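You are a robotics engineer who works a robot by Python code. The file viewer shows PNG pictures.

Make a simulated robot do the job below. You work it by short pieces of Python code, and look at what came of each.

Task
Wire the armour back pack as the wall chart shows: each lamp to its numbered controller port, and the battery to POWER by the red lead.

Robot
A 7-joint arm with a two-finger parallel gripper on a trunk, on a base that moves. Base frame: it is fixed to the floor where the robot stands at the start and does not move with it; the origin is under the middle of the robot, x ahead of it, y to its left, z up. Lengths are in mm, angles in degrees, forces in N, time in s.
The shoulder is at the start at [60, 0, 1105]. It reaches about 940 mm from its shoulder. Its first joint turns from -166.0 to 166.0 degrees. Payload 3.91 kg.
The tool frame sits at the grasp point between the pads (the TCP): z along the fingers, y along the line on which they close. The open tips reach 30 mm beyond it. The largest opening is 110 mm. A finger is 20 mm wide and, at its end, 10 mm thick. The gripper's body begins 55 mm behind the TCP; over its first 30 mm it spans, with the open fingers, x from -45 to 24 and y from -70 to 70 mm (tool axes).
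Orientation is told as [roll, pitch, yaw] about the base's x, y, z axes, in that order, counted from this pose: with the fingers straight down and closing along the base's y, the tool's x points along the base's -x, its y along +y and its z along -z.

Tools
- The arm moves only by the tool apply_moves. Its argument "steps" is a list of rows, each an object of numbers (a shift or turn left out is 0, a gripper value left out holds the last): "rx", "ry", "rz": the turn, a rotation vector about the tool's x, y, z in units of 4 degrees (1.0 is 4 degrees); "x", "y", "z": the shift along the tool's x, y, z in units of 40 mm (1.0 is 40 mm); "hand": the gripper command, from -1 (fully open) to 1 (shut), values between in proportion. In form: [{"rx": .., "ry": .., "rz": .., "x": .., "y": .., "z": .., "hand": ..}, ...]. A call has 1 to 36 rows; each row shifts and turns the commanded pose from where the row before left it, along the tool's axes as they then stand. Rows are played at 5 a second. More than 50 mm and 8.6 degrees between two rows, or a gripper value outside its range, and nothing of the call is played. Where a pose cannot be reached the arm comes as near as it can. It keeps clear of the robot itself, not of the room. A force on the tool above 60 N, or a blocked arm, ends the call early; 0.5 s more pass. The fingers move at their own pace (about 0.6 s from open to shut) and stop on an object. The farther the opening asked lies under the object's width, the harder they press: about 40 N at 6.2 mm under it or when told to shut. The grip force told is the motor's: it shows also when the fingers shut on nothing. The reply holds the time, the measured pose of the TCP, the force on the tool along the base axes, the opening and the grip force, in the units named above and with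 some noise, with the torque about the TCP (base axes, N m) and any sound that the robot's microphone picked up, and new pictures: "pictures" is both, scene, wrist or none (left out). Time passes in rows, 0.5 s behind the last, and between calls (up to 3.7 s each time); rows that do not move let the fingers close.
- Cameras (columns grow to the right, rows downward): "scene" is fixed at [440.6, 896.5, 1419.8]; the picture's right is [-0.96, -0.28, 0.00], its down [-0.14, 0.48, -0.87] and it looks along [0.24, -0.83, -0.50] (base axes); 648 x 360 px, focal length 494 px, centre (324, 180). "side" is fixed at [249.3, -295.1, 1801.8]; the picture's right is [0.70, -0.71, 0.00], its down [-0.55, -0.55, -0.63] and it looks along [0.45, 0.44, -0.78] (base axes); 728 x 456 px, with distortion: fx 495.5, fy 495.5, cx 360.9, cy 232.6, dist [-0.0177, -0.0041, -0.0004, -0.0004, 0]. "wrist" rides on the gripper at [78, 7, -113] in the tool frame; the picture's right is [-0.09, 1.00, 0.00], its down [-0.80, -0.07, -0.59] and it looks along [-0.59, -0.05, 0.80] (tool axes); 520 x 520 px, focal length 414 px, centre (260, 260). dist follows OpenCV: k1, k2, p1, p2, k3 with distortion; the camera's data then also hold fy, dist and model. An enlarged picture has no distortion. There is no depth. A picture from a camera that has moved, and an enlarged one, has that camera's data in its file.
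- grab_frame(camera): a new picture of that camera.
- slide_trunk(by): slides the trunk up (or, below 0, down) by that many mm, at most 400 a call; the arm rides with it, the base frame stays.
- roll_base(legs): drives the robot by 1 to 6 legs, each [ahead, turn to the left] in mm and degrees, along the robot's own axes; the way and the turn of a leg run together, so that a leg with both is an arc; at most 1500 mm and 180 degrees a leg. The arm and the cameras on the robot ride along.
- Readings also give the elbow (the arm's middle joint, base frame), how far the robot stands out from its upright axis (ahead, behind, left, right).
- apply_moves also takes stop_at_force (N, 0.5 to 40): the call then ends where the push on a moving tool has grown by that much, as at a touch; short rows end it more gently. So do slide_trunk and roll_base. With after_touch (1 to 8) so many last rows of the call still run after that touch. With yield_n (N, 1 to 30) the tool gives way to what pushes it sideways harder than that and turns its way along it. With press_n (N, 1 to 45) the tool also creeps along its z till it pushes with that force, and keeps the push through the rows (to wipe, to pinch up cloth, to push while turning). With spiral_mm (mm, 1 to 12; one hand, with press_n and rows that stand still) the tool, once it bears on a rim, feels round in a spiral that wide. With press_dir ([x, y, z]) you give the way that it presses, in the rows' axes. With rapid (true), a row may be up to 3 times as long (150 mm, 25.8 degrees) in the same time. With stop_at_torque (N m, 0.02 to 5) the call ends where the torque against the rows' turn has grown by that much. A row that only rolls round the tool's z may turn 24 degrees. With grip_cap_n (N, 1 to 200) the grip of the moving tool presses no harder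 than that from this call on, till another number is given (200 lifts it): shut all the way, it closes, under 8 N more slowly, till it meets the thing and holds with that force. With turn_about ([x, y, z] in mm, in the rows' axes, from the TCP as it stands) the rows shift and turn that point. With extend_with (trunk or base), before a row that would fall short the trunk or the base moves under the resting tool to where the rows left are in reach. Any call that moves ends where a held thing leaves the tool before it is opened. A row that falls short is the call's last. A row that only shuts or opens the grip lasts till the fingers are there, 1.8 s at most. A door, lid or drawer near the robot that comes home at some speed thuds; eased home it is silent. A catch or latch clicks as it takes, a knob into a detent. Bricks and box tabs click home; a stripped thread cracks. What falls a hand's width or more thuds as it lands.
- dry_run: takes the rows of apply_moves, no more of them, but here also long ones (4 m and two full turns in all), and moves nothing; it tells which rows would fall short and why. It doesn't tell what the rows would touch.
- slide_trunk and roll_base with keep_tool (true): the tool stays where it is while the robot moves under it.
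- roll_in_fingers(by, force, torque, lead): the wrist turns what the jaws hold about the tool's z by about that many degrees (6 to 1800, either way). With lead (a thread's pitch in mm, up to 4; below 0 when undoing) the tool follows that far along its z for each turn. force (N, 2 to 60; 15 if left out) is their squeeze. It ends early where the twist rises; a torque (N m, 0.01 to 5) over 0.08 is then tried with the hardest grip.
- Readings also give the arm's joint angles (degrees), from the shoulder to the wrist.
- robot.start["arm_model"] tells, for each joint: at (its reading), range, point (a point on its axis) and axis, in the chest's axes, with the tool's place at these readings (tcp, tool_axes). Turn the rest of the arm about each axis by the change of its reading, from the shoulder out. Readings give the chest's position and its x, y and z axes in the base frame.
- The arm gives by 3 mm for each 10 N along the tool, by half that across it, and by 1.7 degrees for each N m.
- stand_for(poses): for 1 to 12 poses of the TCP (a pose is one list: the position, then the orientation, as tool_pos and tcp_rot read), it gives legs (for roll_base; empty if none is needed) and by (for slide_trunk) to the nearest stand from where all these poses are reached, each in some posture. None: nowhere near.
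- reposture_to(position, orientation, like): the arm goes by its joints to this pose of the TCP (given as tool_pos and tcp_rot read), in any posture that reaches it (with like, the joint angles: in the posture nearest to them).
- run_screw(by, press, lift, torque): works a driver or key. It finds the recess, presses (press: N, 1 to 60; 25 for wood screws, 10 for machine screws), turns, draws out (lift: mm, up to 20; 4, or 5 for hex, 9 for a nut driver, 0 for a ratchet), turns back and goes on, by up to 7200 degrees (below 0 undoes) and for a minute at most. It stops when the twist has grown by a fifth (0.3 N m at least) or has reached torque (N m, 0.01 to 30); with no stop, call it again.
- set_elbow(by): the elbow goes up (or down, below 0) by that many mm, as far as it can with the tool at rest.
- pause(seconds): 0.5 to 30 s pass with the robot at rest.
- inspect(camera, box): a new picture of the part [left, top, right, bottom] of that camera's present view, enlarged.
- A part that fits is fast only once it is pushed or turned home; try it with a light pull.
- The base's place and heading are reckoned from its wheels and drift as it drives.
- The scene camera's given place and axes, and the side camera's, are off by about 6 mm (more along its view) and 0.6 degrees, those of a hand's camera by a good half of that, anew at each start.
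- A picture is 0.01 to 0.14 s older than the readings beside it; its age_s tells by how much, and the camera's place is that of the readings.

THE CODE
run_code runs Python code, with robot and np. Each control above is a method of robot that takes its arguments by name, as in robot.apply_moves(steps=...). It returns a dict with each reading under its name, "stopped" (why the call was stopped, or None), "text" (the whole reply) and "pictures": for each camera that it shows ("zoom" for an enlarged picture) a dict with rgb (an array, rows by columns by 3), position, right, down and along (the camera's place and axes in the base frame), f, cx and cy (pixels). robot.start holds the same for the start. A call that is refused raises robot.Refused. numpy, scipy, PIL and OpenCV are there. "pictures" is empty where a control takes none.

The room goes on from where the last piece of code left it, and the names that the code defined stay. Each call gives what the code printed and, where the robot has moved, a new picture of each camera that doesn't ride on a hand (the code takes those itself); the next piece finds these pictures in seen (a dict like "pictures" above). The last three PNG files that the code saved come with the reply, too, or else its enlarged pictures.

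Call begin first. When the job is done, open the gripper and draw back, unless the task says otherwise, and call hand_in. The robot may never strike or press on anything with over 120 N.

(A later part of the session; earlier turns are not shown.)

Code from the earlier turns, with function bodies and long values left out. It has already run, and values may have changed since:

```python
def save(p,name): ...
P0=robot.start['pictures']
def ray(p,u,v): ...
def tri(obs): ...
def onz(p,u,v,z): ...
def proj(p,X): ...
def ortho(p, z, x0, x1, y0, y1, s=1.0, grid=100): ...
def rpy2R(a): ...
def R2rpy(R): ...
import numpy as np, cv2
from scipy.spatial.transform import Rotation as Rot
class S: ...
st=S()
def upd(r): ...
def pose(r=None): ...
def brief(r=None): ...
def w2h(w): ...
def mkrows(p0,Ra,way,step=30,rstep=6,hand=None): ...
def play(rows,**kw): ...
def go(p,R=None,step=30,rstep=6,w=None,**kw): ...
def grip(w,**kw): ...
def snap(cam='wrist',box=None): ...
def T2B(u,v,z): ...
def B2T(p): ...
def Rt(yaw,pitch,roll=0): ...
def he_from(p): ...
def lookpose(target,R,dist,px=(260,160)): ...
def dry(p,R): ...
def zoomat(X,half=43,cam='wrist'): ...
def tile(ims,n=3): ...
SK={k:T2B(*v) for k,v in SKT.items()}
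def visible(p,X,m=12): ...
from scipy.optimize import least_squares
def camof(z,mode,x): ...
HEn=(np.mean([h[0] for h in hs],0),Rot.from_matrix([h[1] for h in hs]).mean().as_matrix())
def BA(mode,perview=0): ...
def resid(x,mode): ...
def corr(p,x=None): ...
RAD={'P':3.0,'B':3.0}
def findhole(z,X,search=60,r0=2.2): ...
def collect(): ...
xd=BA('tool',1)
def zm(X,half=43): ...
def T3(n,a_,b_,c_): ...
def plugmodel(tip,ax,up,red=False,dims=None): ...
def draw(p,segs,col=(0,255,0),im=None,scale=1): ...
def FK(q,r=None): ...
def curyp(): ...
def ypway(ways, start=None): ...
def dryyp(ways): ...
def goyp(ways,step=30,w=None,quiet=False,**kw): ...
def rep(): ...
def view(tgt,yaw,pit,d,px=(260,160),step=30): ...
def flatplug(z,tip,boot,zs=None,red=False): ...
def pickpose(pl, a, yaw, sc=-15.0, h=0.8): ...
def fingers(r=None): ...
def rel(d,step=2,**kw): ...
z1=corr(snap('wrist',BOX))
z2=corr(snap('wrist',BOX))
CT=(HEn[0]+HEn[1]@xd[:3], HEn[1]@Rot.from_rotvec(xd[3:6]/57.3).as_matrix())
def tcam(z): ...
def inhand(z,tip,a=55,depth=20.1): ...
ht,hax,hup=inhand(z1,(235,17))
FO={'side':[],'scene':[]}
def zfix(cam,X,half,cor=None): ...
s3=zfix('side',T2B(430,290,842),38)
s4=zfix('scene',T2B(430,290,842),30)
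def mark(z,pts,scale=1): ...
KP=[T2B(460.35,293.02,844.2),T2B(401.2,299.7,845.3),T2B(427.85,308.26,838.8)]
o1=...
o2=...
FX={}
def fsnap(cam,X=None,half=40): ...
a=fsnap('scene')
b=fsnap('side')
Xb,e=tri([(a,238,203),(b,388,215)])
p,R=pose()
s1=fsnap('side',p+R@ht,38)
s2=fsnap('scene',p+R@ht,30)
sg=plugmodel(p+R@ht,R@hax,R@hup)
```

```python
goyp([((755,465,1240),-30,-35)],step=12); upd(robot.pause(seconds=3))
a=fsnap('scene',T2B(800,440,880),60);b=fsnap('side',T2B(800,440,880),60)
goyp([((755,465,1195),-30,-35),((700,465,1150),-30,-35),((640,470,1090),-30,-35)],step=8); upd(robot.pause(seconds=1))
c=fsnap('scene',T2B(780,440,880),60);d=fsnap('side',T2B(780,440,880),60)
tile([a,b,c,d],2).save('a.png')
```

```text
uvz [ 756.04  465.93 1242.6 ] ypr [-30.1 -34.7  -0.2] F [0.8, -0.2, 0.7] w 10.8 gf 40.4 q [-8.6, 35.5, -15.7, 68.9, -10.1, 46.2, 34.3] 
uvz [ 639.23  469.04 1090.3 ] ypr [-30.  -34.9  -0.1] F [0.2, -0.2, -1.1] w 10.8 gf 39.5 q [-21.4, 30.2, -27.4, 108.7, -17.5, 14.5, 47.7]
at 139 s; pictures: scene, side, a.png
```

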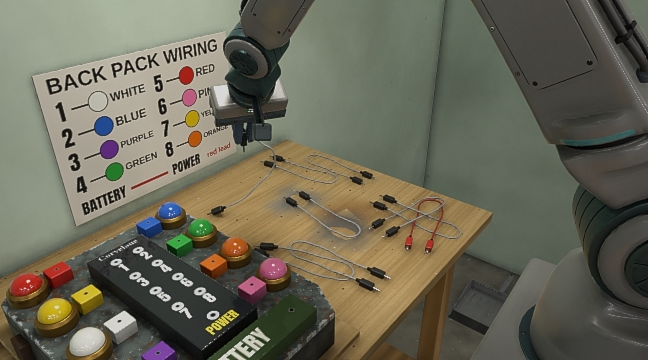

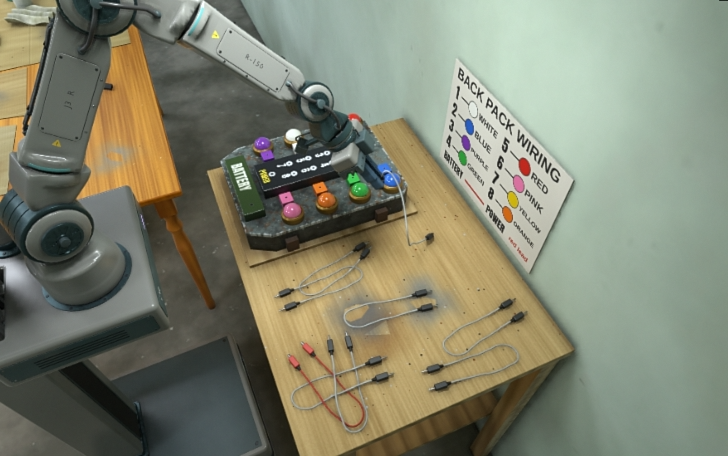

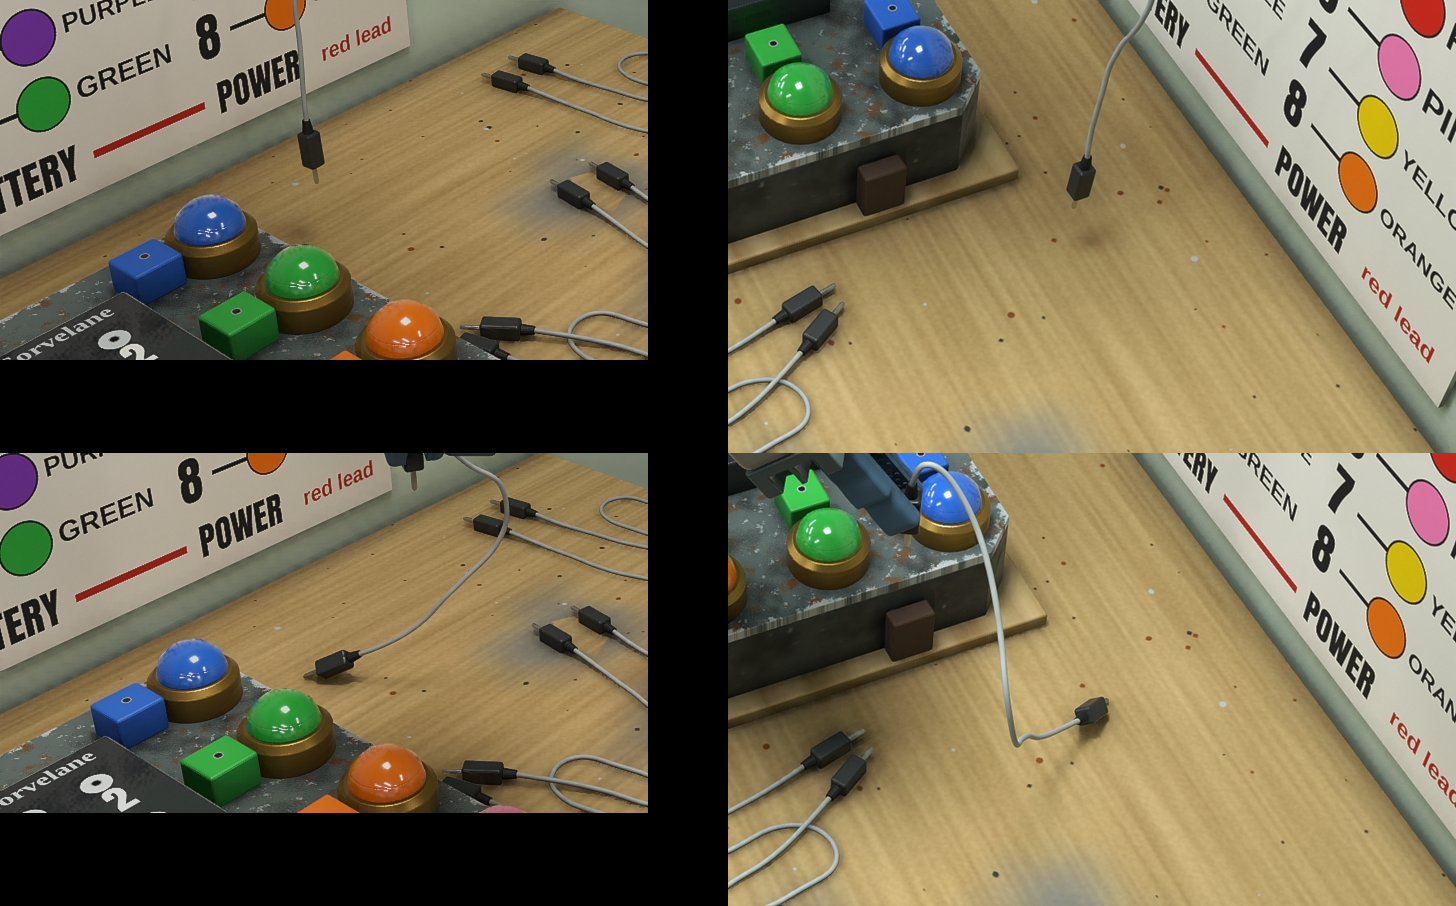

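```python
class Hd: pass
H=Hd(); H.t=ht.copy(); H.t[1]=-0.3; H.ax=hax; H.up=hup; H.red=False; H.a=55.
def over(k,yaw,h,off=(0,0)):
    R=Rt(yaw,H.a-90); return B2T(SK[k]-R@H.t)+np.array([off[0],off[1],h])
def tipnow():
    p,R=pose(); return B2T(p+R@H.t)
def held():
    p,R=pose(); return plugmodel(p+R@H.t,R@H.ax,R@H.up,H.red)
def wcam(z):
    # wrist picture placed by the tool reading
    q=dict(z); q['position']=z['tp']+z['tR']@CT[0]; q['right'],q['down'],q['along']=(z['tR']@CT[1]).T; return q
def check(k,cams=('scene','side')):
    upd(robot.pause(seconds=0.6)); print('tip-socket',tipnow()-B2T(SK[k]),'F',st.last['mean force'])
    z=wcam(snap('wrist',(180,100,340,260))); ax=[(SK[k],SK[k]+[0,0,8.])]
    ims=[draw(z,ax,(255,0,255),draw(z,held()))]
    for c in cams:
        s=fsnap(c,SK[k]+[0,0,22.],30 if c=='scene' else 38); ims.append(draw(s,ax,(255,0,255),draw(s,held())))
    ims=[i[:,(i.shape[1]-min(i.shape[1],460))//2:][:,:460] for i in ims]
    tile(ims,3).save('a.png'); return z
goyp([(over('blue',-30,70),-30,-35),(over('blue',-30,8),-30,-35)],step=12)
z=check('blue')
```

```text
uvz [724.81 623.79 999.  ] ypr [-30.3 -35.    0.3] F [1.1, 0.7, 0.9] w 10.8 gf 39.9 q [-33.0, 52.5, -27.9, 85.7, -11.8, 22.0, 60.9] 
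tip-socket [ 1.17 -2.24  7.59] F [0.26, 0.39, 0.02]
at 145 s; pictures: scene, side, a.png
```

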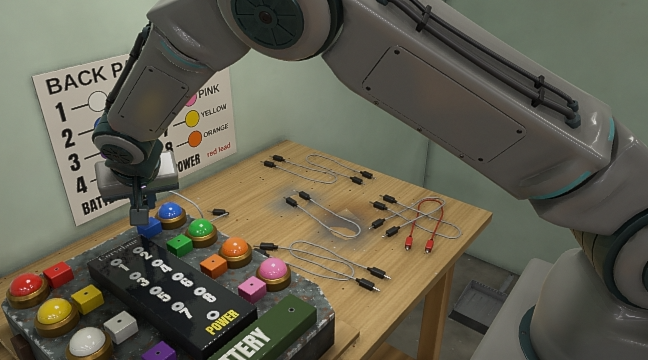

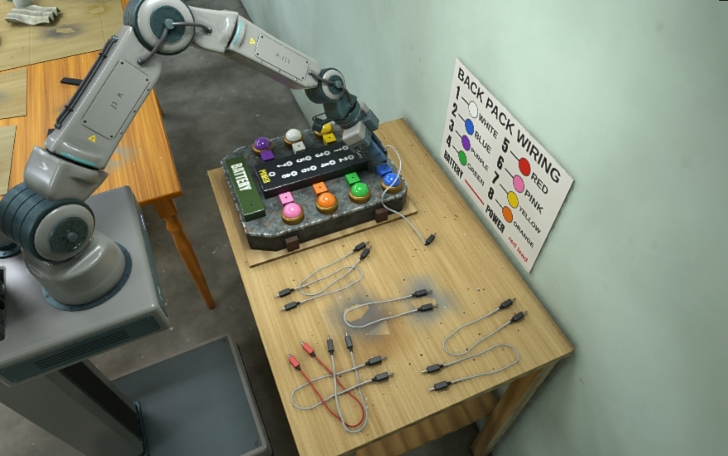

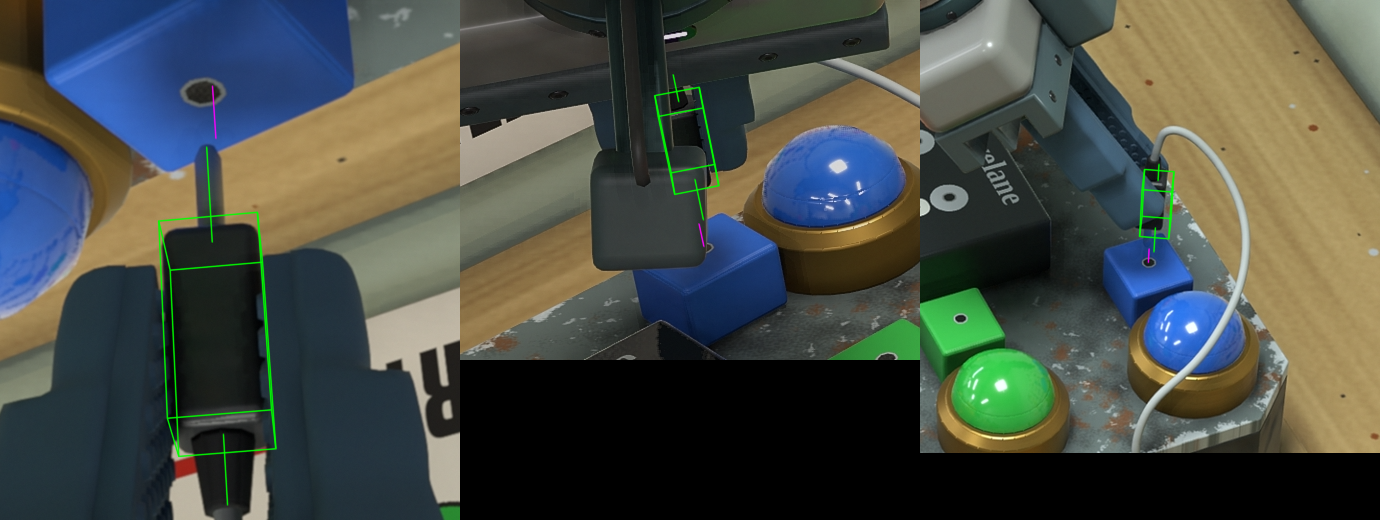

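```python
def seehole(k,px=None):
    # hole position (base frame, as the tool reading has it) from the wrist picture
    p=wcam(snap()); u,v=proj(p,SK[k]); z=wcam(snap('wrist',[round(u-43),round(v-43),round(u+43),round(v+43)]))
    b=findhole(z,SK[k],search=70,r0=RAD.get(k,2.2)*0.8)
    if b is None: return None,z
    o,d=ray(z,b[1],b[2]); X=o+d*((SK[k]-o)@d); z['hole']=b
    return X,z
def err(k):
    upd(robot.pause(seconds=0.5)); X,z=seehole(k)
    if X is None: print('no hole'); save(z,'c.png'); return None
    e=tipnow()-B2T(X); print('tip-hole',e,'(reading',tipnow()-B2T(SK[k]),')',np.array(z['hole'])); return e
e=err('blue')
rel((-e[0],-e[1],3-e[2]),step=2); e=err('blue')
z=check('blue')
```

```text
tip-hole [ 1.51 -0.93  7.01] (reading [ 1.17 -2.24  7.59] ) [ 63.07 239.78 274.75   2.36]
tip-hole [-0.41  0.9   3.37] (reading [-0.98  0.51  2.99] ) [ 62.65 249.41 251.57   2.32]
tip-socket [-0.98  0.51  2.99] F [-0.33, -0.19, 0.15]
at 147 s; pictures: scene, side, a.png
```

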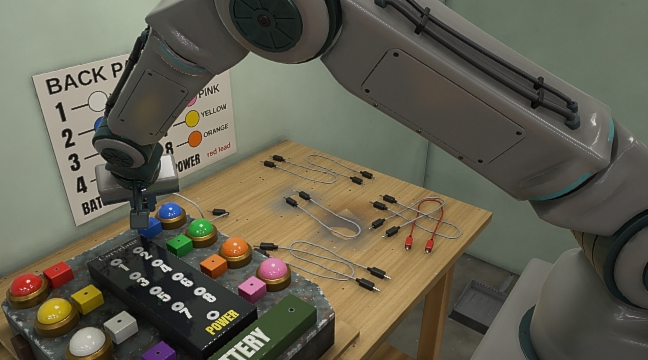

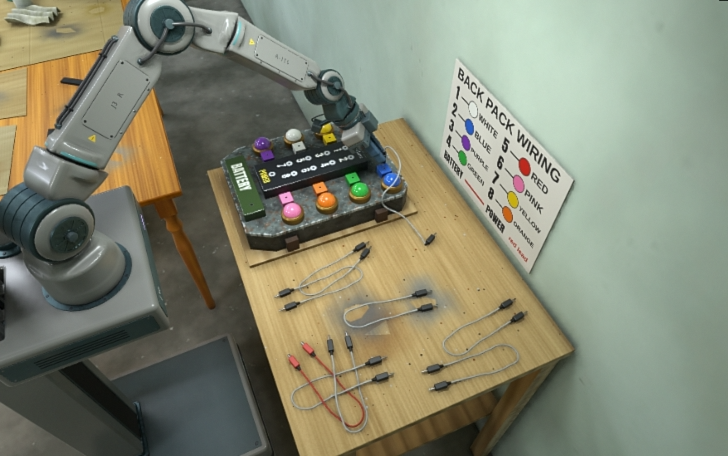

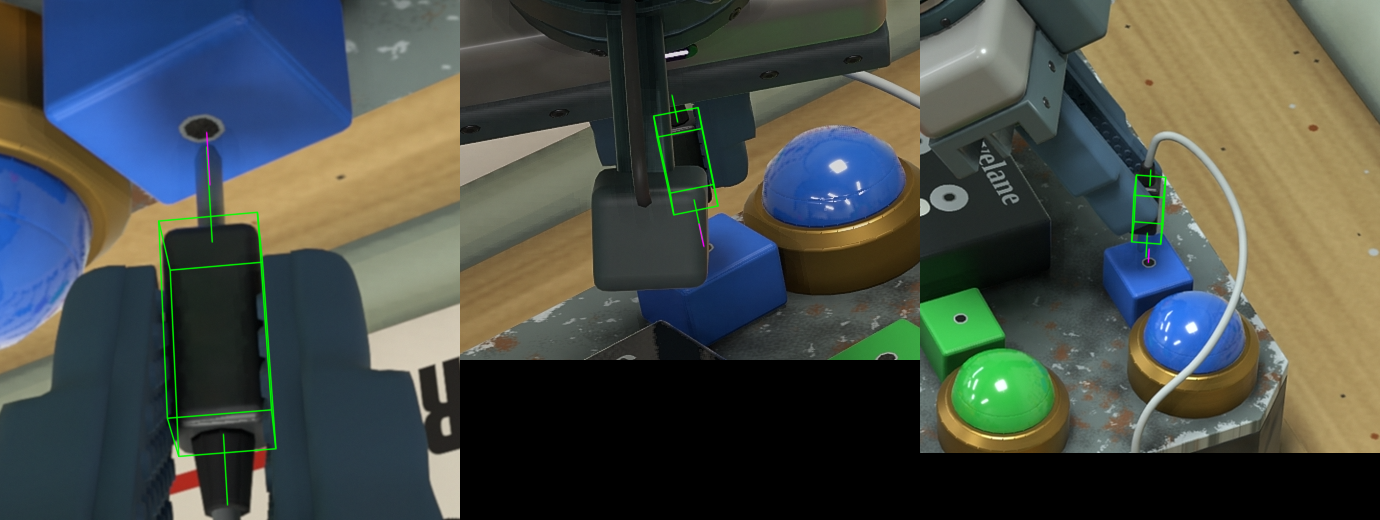

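```python
p0,Ra=pose()
rows=mkrows(p0,Ra,[(p0+T2B(0.3,-0.6,-1),None),(p0+T2B(0.3,-0.6,-20),None)],1.2)
play(rows,stop_at_force=6); rep(); z=check('blue')
```

```text
uvz [724.08 626.62 988.2 ] ypr [-30.3 -35.3   0.6] F [-0.4, -0.3, 1.6] w 10.8 gf 40.4 q [-33.6, 53.6, -28.5, 86.0, -11.7, 20.7, 61.8] STOP:stopped in row 10: the force on the tool changed by as much as was asked; the commanded pose now lies on the row's line, as far along as the tool got
    ["stopped in row 10: the force on the tool changed by as much as was asked; the commanded pose now lies on the row's line, as far along as the tool got"]
tip-socket [ 1.04  0.6  -2.87] F [-0.16, -0.33, 1.44]
at 150 s; pictures: scene, side, a.png
```

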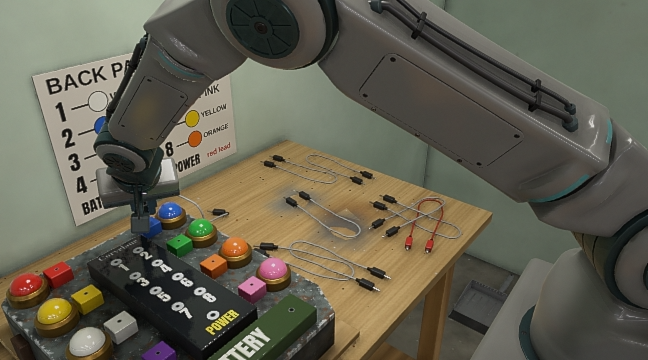

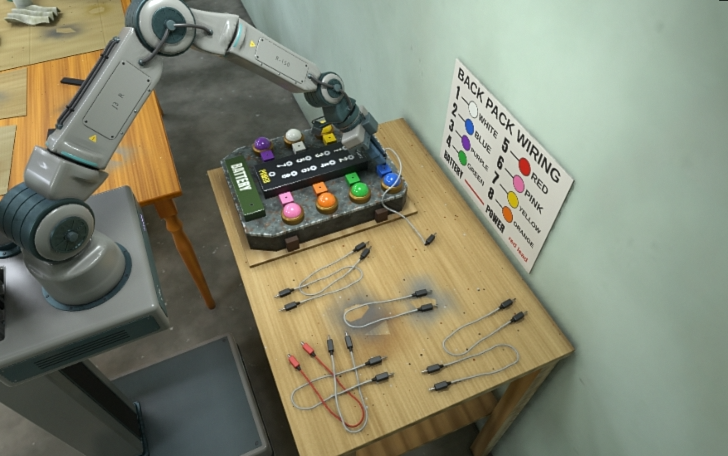

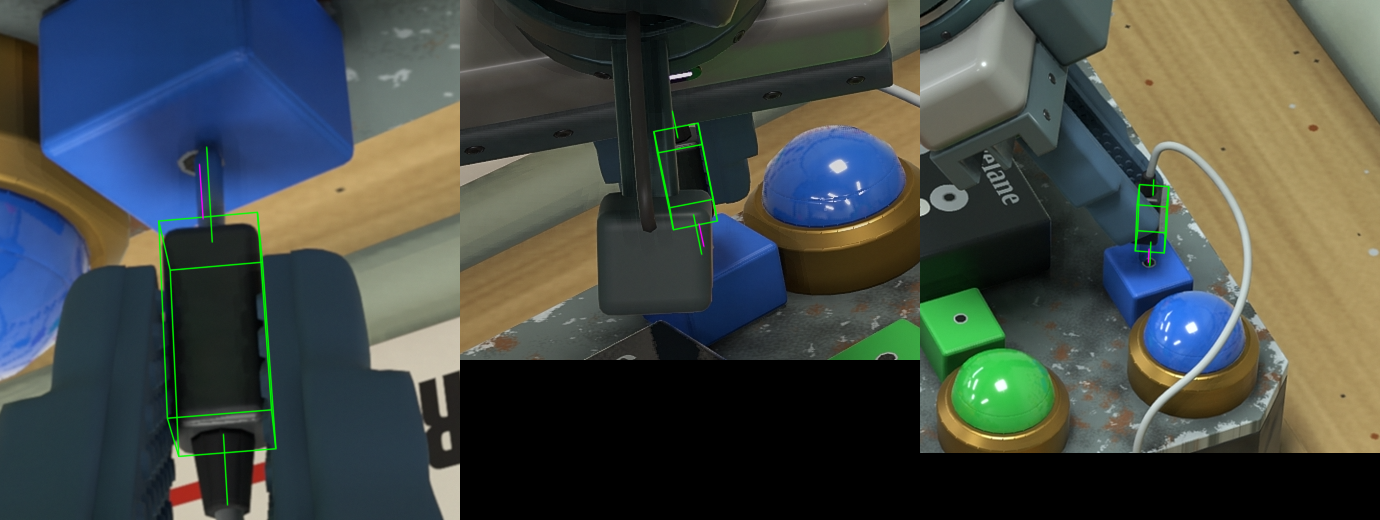

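```python
z=wcam(snap('wrist',(222,115,282,175))); s=fsnap('side',SK['blue']+[0,0,10.],14)
tile([z,s],2).save('a.png')
```

```text
at 150 s; pictures: a.png
```

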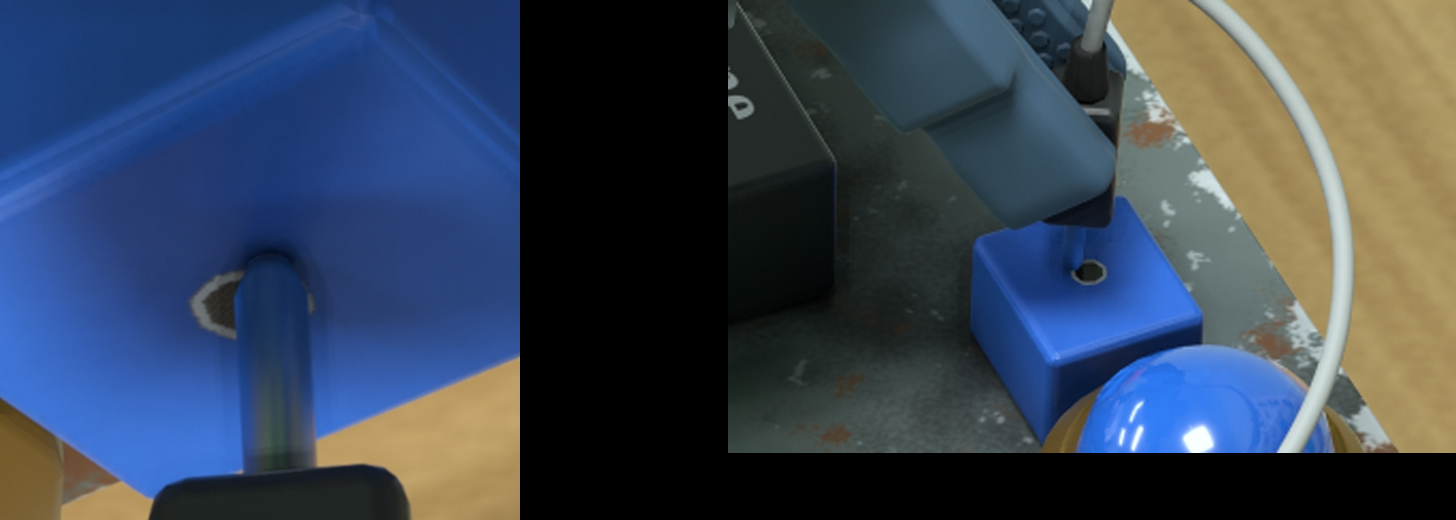

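```python
dv=B2T(onz(z,252,304,SK['blue'][2])-onz(z,271,256,SK['blue'][2])); print(dv)
# update the in-hand tip: slide it along the camera ray until it lies on the surface
p,R=pose(); d=(H.t-CT[0]); d/=np.linalg.norm(d); 
Xh=SK['blue']-T2B(*dv); print('true tip in tool',R.T@(Xh-p),'model',H.t, 'along',d@(R.T@(Xh-p)-H.t))
H.t=H.t+d*(d@(R.T@(Xh-p)-H.t))
p0,Ra=pose()
rows=mkrows(p0,Ra,[(p0+T2B(0,0,2.5),None),(p0+T2B(dv[0],dv[1],2.5),None)],2)
play(rows); z=check('blue'); e=err('blue')
```

```text
[ 2.62 -2.95  0.  ]
true tip in tool [15.88 -0.07 50.18] model [13.99 -0.3  55.02] along -5.2037263910267715
tip-socket [-0.15 -0.75  1.73] F [0.15, -0.24, 0.06]
tip-hole [ 0.29 -0.75  2.07] (reading [-0.02 -0.81  1.73] ) [ 61.04 257.91 252.77   2.24]
at 152 s; pictures: scene, side, a.png
```

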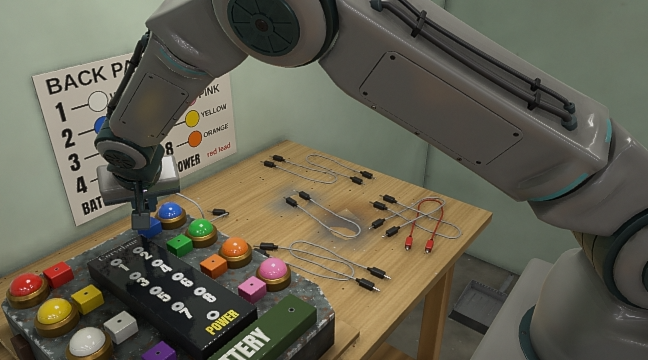

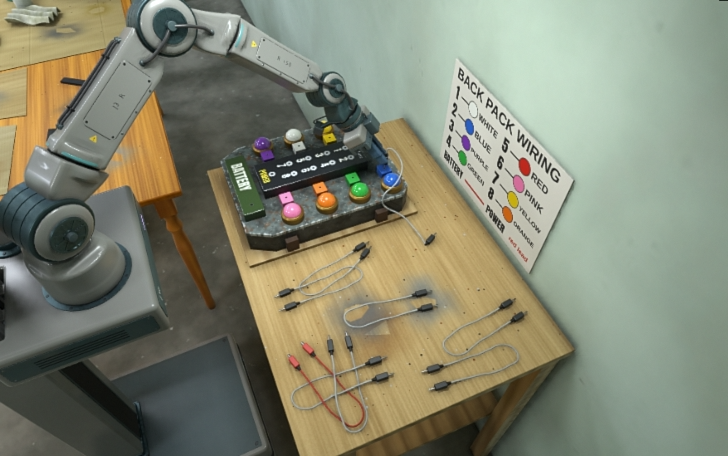

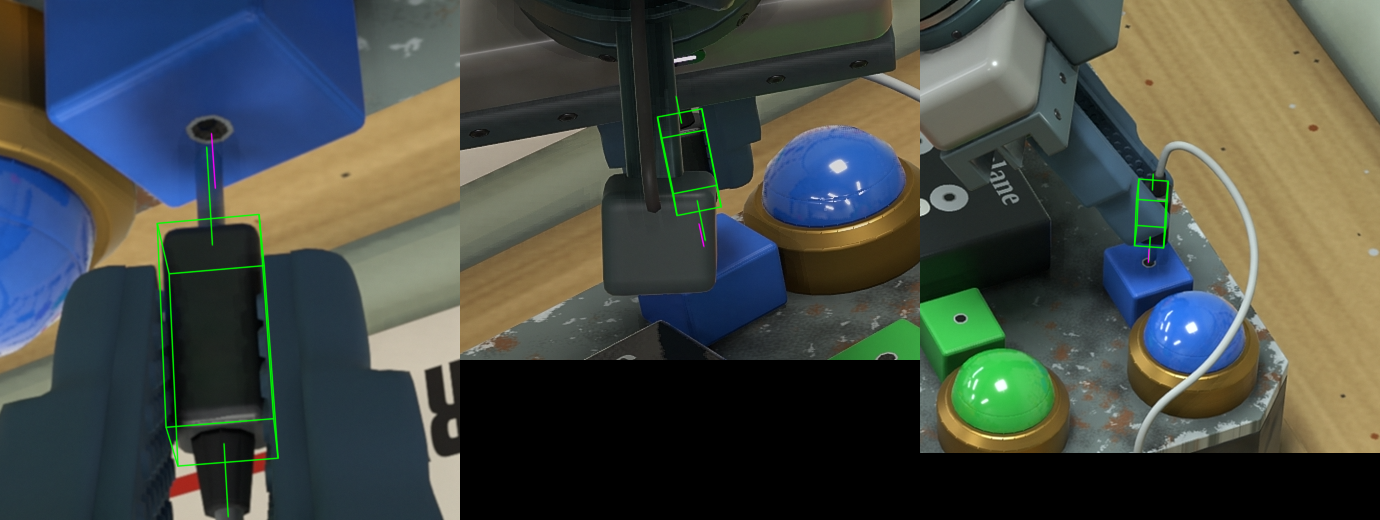

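```python
def press(n=15,sp=3,rows=10):
    p,R=pose(); dn=R.T@np.array([0,0,-1.])
    kw=dict(press_n=n,press_dir=[float(x) for x in dn])
    if sp: kw['spiral_mm']=sp
    r=upd(robot.apply_moves(steps=[{}]*rows,**kw)); rep(); return r
press(15,3); z=check('blue')
```

```text
uvz [724.09 625.54 974.3 ] ypr [-29.4 -36.9   0.5] F [-0.78, 1.7, 6.34] w 10.8 gf 40.4 q [-34.9, 55.5, -30.2, 86.9, -11.8, 17.3, 62.7] STOP:stopped in row 10: it sank and bears again, or is held from two sides; the commanded pose is now the measured one
    ['the tool went since the first touch: [-0.8, 1.1, -6.7]', 'heard: snap', 'stopped in row 10: it sank and bears again, or is held from two sides; the commanded pose is now the measured one']
tip-socket [ -1.28   1.32 -13.47] F [-2.94, 1.43, 2.55]
at 157 s; pictures: scene, side, a.png
```

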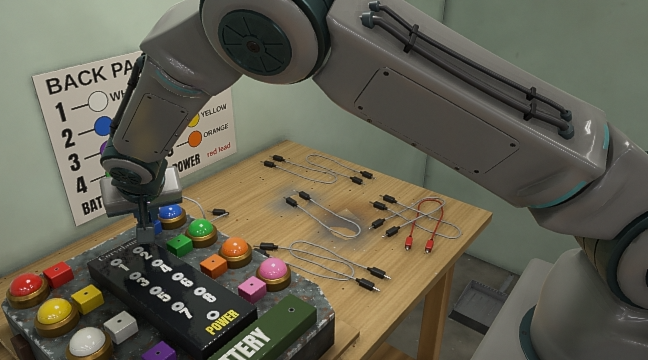

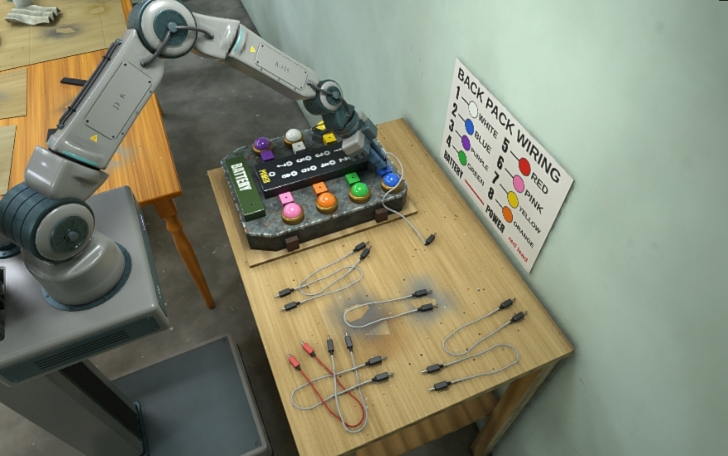

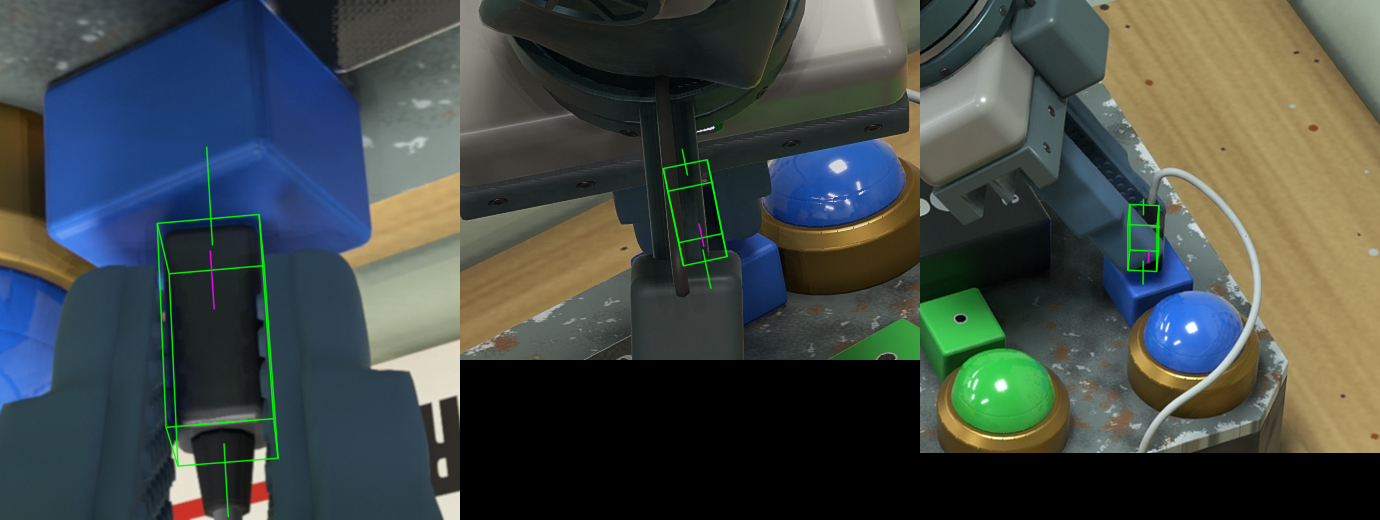

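```python
rel((0,0,2.4),step=0.3,stop_at_force=4.5); upd(robot.pause(seconds=0.6)); rep(); print(tipnow()-B2T(SK['blue']))
z1=wcam(snap('wrist',(180,100,340,260)))
save(z1,'a.png')
```

```text
uvz [724.31 625.53 974.4 ] ypr [-29.3 -36.6   0.4] F [-2.68, 1.49, -2.93] w 10.8 gf 39.7 q [-34.6, 55.4, -29.9, 86.9, -11.8, 17.6, 62.5] 
[ -1.31   1.38 -13.46]
at 160 s; pictures: scene, side, a.png
```

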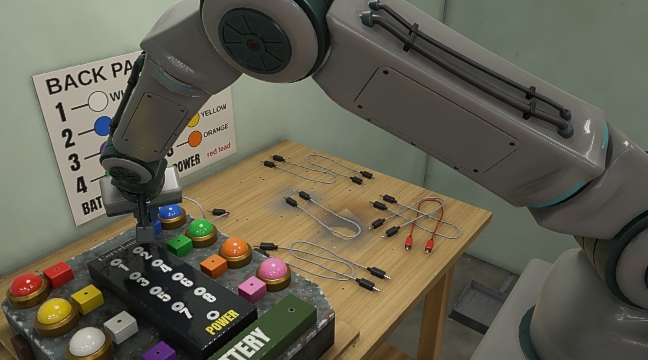

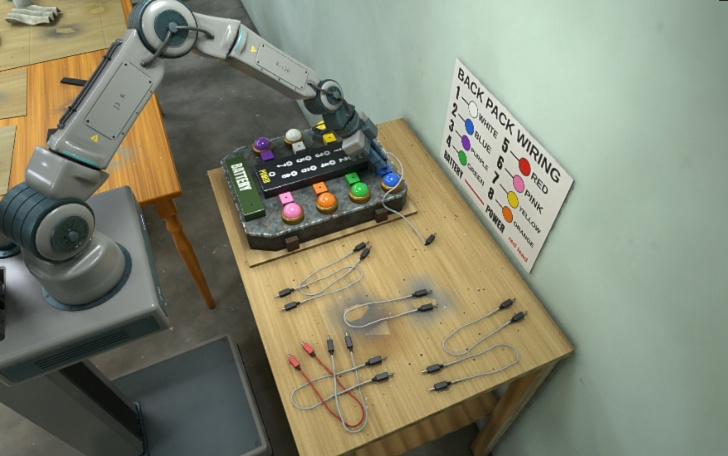

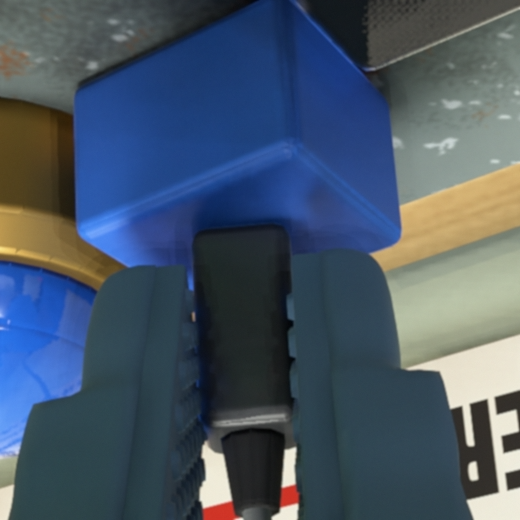

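```python
def release(w=21,back=60,up=60):
    grip(w); p,R=pose()
    play(mkrows(p,R,[(p-R[:,2]*25,None)],5)+mkrows(p-R[:,2]*25,R,[(p-R[:,2]*back,None),(p-R[:,2]*back+[0,0,up],None)],15))
    rep()
release()
zA=wcam(snap())
a=view((780,440,845),-30,0,300); rep()
za=zm(T2B(785,440,845),70)
s=fsnap('scene',T2B(760,520,900),50)
tile([a,za,s],3).save('a.png')
```

```text
uvz [ 692.2   643.48 1084.8 ] ypr [-29.6 -36.7   0.9] F [0.7, -0.8, -0.1] w 21.0 gf 0.0 q [-40.2, 42.0, -32.6, 91.9, -12.8, 25.8, 60.1] 
uvz [ 750.97  459.85 1010.3 ] ypr [-30.   -0.1  -0.4] F [0.05, -0.12, -0.35] w 21.0 gf 0.0 q [3.7, 62.8, -5.3, 48.5, 4.6, 68.8, 23.1]
at 166 s; pictures: scene, side, a.png
```

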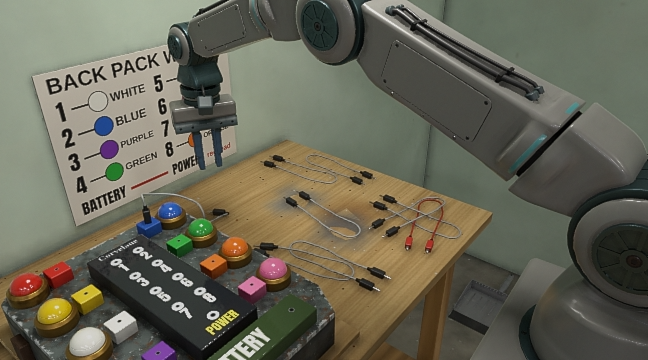

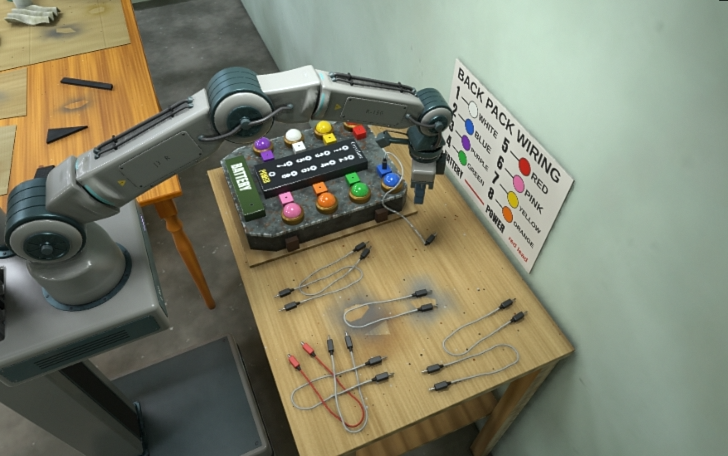

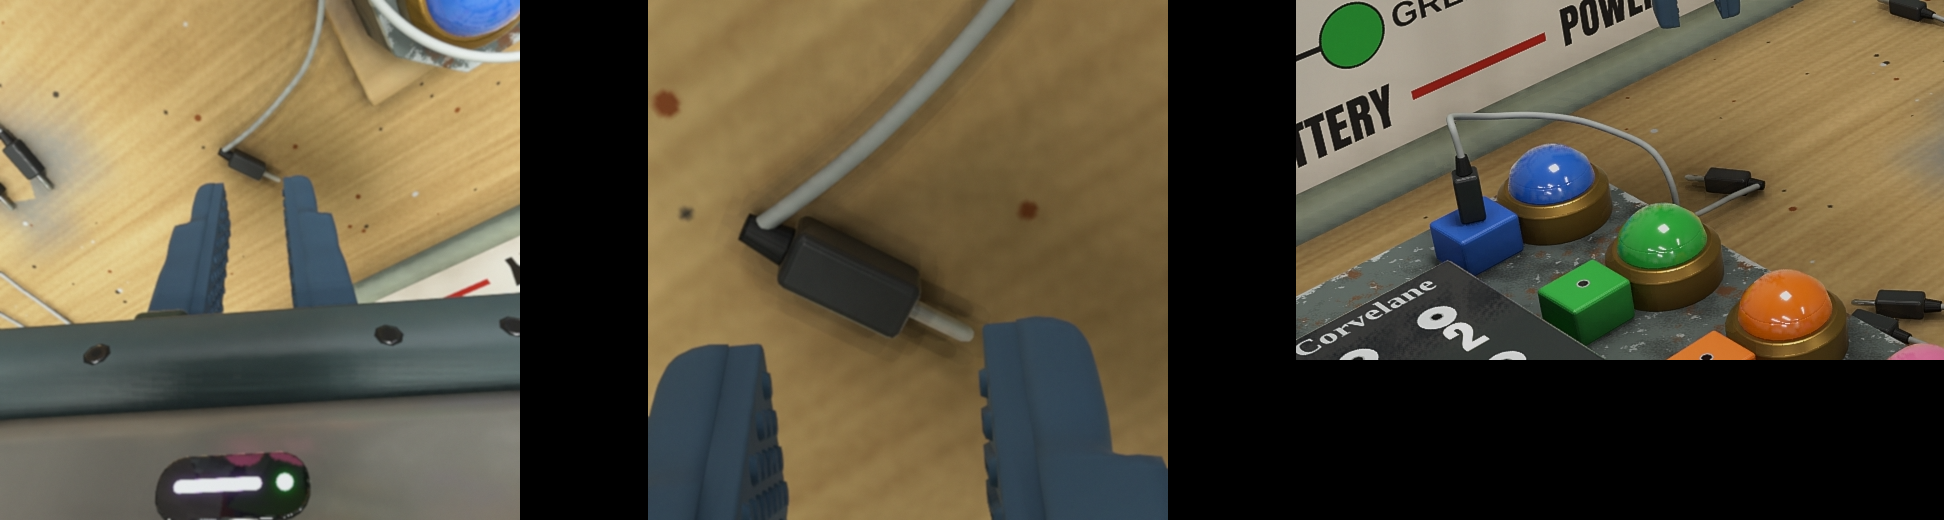

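```python
pl=flatplug(za,(972-648,337),(745-648,224))
yaw=pl['phi']-180; g=pickpose(pl,55,yaw); print(g,yaw)
print(dryyp([((700,400,1030),yaw,10),(g+[0,0,80],yaw,55),(g,yaw,55)]))
def pre(pl,yaw,a=55,h=14,w=30):
    g=pickpose(pl,a,yaw)
    goyp([(g+[0,0,70],yaw,a)],w=w,quiet=True); goyp([(g+[0,0,h],yaw,a)],step=14); upd(robot.pause(seconds=0.6))
    z=wcam(snap('wrist',(170,130,350,310))); a_=wcam(snap())
    sg=plugmodel(pl['tip'],pl['ax'],np.array([0,0,1.]),pl['red'])
    tile([a_,draw(z,sg)],2).save('a.png'); return z
goyp([((700,400,1030),yaw,10)],w=30)
z=pre(pl,yaw)
```

```text
front [792.64 434.82 845.  ] phi 26.9 len 49.2
[762.46 419.51 865.2 ] -153.0973283652761
every row is in reach
uvz [ 698.93  399.38 1025.8 ] ypr [-153.2   10.3   -0.2] F [0.5, 0.0, -0.1] w 29.8 gf 0.1 q [-0.5, 51.0, -24.8, 74.6, 32.8, 53.6, 120.5] 
uvz [763.84 419.52 879.7 ] ypr [-152.6   54.9    0.7] F [-0.1, 0.4, 0.2] w 29.8 gf 0.0 q [42.1, 75.6, 38.0, 80.7, 90.1, 12.0, 26.2]
at 175 s; pictures: scene, side, a.png
```

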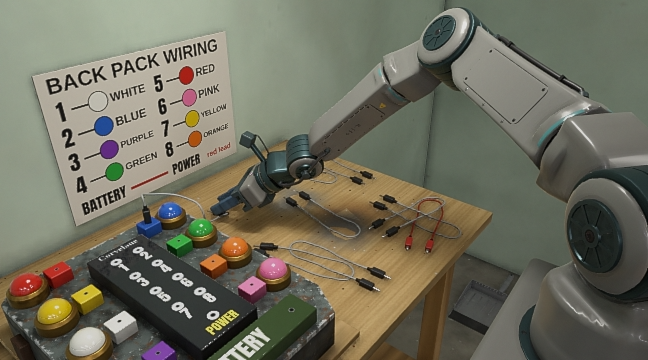

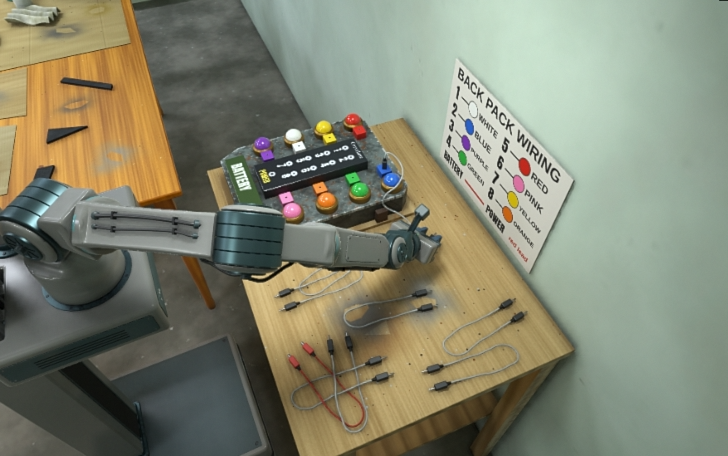

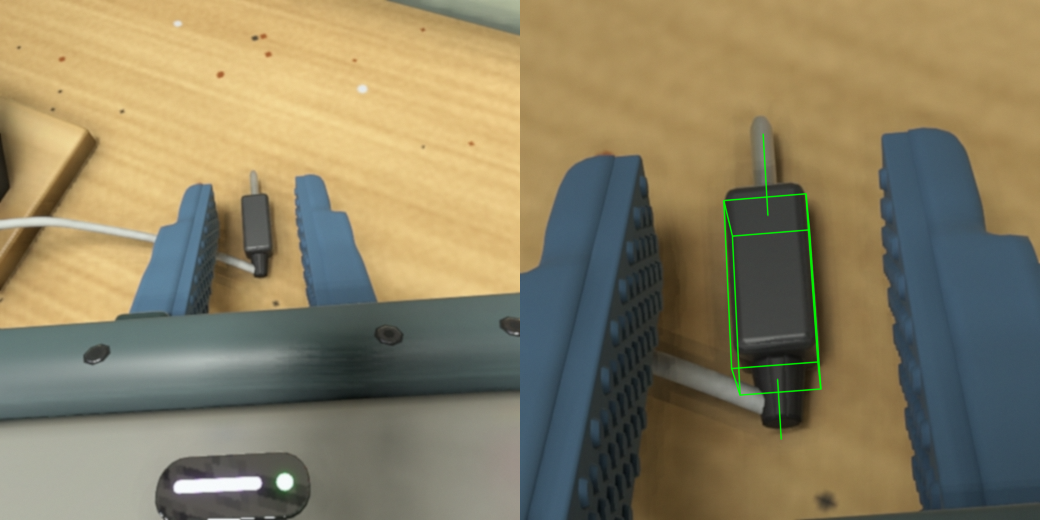

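```python
def grab(pl,yaw,z=None,tip=None,a=55,sc=-15.,lift=30):
    if tip is not None:
        t_=onz(z,*tip,pl['zs']+6); print('refine',B2T(t_-pl['tip'])); pl['front']=pl['front']+t_-pl['tip']; pl['tip']=t_
    g=pickpose(pl,a,yaw,sc); p0,Ra=pose(); R=Rt(yaw,a)
    rows=mkrows(p0,Ra,[(T2B(*(g+[0,0,7])),R)],3)+mkrows(T2B(*(g+[0,0,7])),R,[(T2B(*(g+[0,0,-4])),R)],1.3)
    r=play(rows,stop_at_force=2.5); p,_=curyp(); print('touch' if r['stopped'] else 'NO TOUCH',p-g)
    z0=wcam(snap('wrist',(180,120,340,280)))
    if abs(p[2]-g[2])>2.5: save(z0,'a.png'); print('not gripping'); return None
    grip(0); rel((0,0,lift),step=8); upd(robot.pause(seconds=0.5)); rep()
    z1=wcam(snap('wrist',(180,120,340,280))); tile([z0,z1],2).save('a.png'); H.a=a; H.red=pl['red']; return z1
z1=grab(pl,yaw,z,(242,116))
```

```text
refine [2.82 1.44 0.  ]
touch [-0.73 -0.28  0.5 ]
uvz [765.33 421.43 896.4 ] ypr [-153.2   55.1   -0.1] F [-0.17, -0.41, 0.09] w 11.0 gf 40.1 q [41.3, 73.0, 36.9, 81.4, 87.2, 12.6, 31.8]
at 181 s; pictures: scene, side, a.png
```

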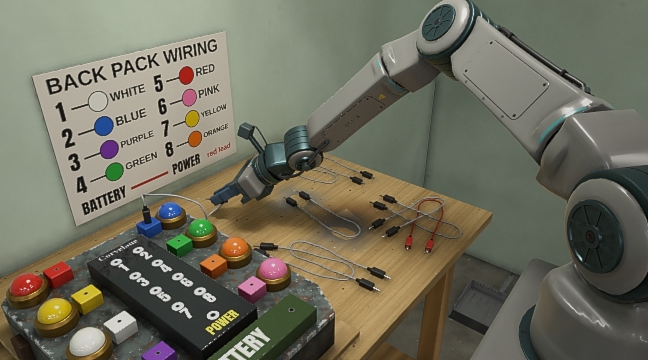

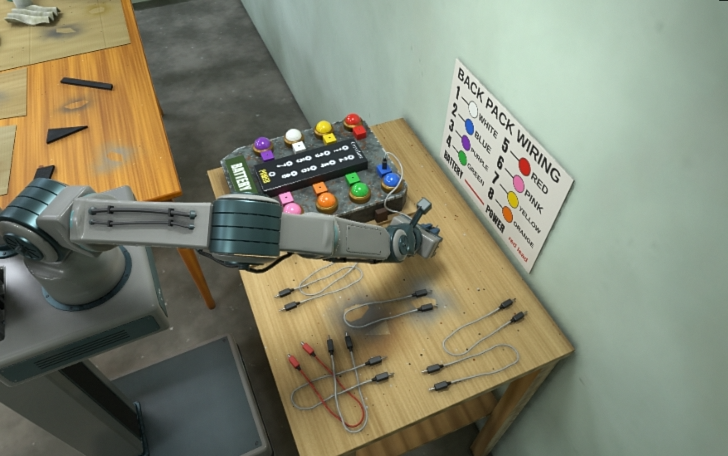

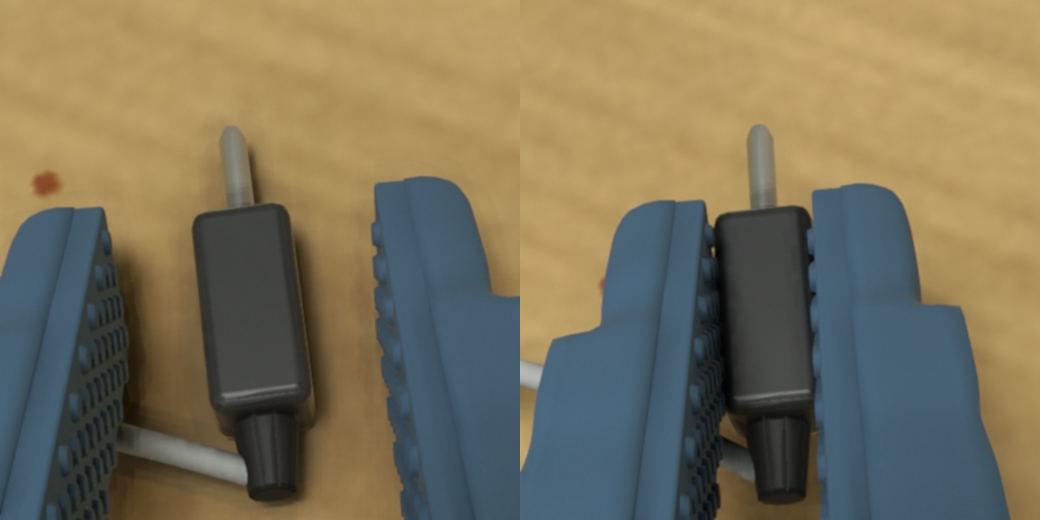

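```python
def regrip(ds,w=20,lift=30,drop=30):
    rel((0,0,-drop+7),step=5); rel((0,0,-12),step=1.3,stop_at_force=2.5); rep()
    grip(w); p,R=pose(); f=R[:,2].copy(); f[2]=0; f/=np.linalg.norm(f)
    play(mkrows(p,R,[(p+[0,0,1.0],None),(p+f*ds+[0,0,1.0],None)],2)); rel((0,0,-4),step=0.8,stop_at_force=2.5)
    z0=wcam(snap('wrist',(180,120,340,280)))
    grip(0); rel((0,0,lift),step=8); upd(robot.pause(seconds=0.5)); rep()
    z1=wcam(snap('wrist',(180,120,340,280))); tile([z0,z1],2).save('a.png'); return z1
z1=regrip(-4.5)
```

```text
uvz [764.78 421.96 866.4 ] ypr [-153.2   55.1   -0.1] F [-0.9, 0.4, 0.9] w 11.0 gf 39.6 q [41.3, 77.1, 37.5, 79.2, 89.3, 12.5, 27.0] STOP:stopped in row 8: the force on the tool changed by as much as was asked; the commanded pose now lies on the row's line, as far along as the tool got
    ["stopped in row 8: the force on the tool changed by as much as was asked; the commanded pose now lies on the row's line, as far along as the tool got"]
uvz [759.91 419.1  897.3 ] ypr [-153.2   55.1   -0.1] F [0.02, -0.14, -0.32] w 10.8 gf 39.7 q [42.2, 73.0, 37.6, 82.4, 88.4, 12.4, 29.8]
at 190 s; pictures: scene, side, a.png
```

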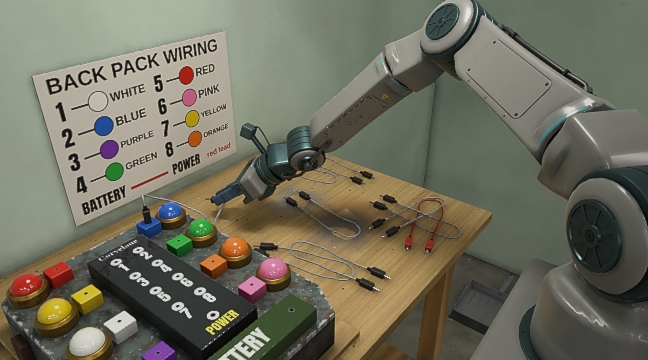

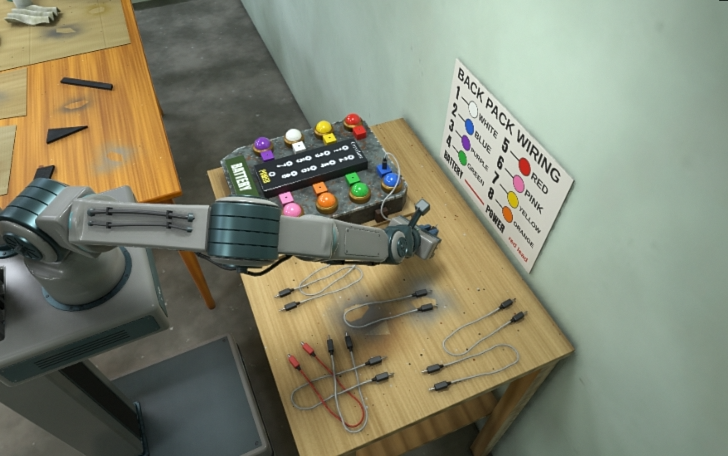

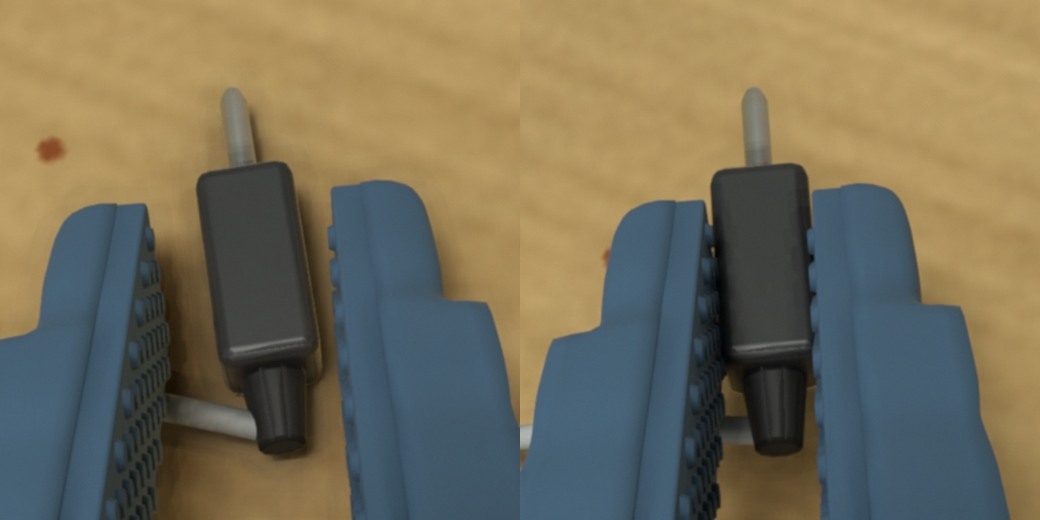

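```python
def sethand(z,tip,depth=17.0,a=None):
    H.t,H.ax,H.up=inhand(z,tip,a or H.a,depth); print('H.t',H.t)
sethand(z1,(234,87))
W=[((755,440,1000),-153,45),((730,470,1070),-110,0),((770,540,1085),-60,-35),((795,630,1080),-50,-35),((750,700,1060),-50,-35),(over('2',-50,40),-50,-35),(over('2',-50,5),-50,-35)]
print(dryyp(W))
goyp(W,step=12)
e=err('2'); z=check('2')
```

```text
H.t [14.89 -0.51 50.9 ]
every row is in reach
uvz [ 667.02  690.12 1001.  ] ypr [-50.1 -35.2  -0.2] F [0.3, 0.2, 0.3] w 10.8 gf 39.7 q [-43.7, 53.6, -29.7, 83.8, -16.8, 39.8, 89.9] 
tip-hole [ 1.54 -1.12  5.25] (reading [ 1.07 -0.8   4.52] ) [ 63.9  259.32 243.44   2.36]
tip-socket [ 1.07 -0.8   4.62] F [0.05, -0.38, -0.3]
at 204 s; pictures: scene, side, a.png
```

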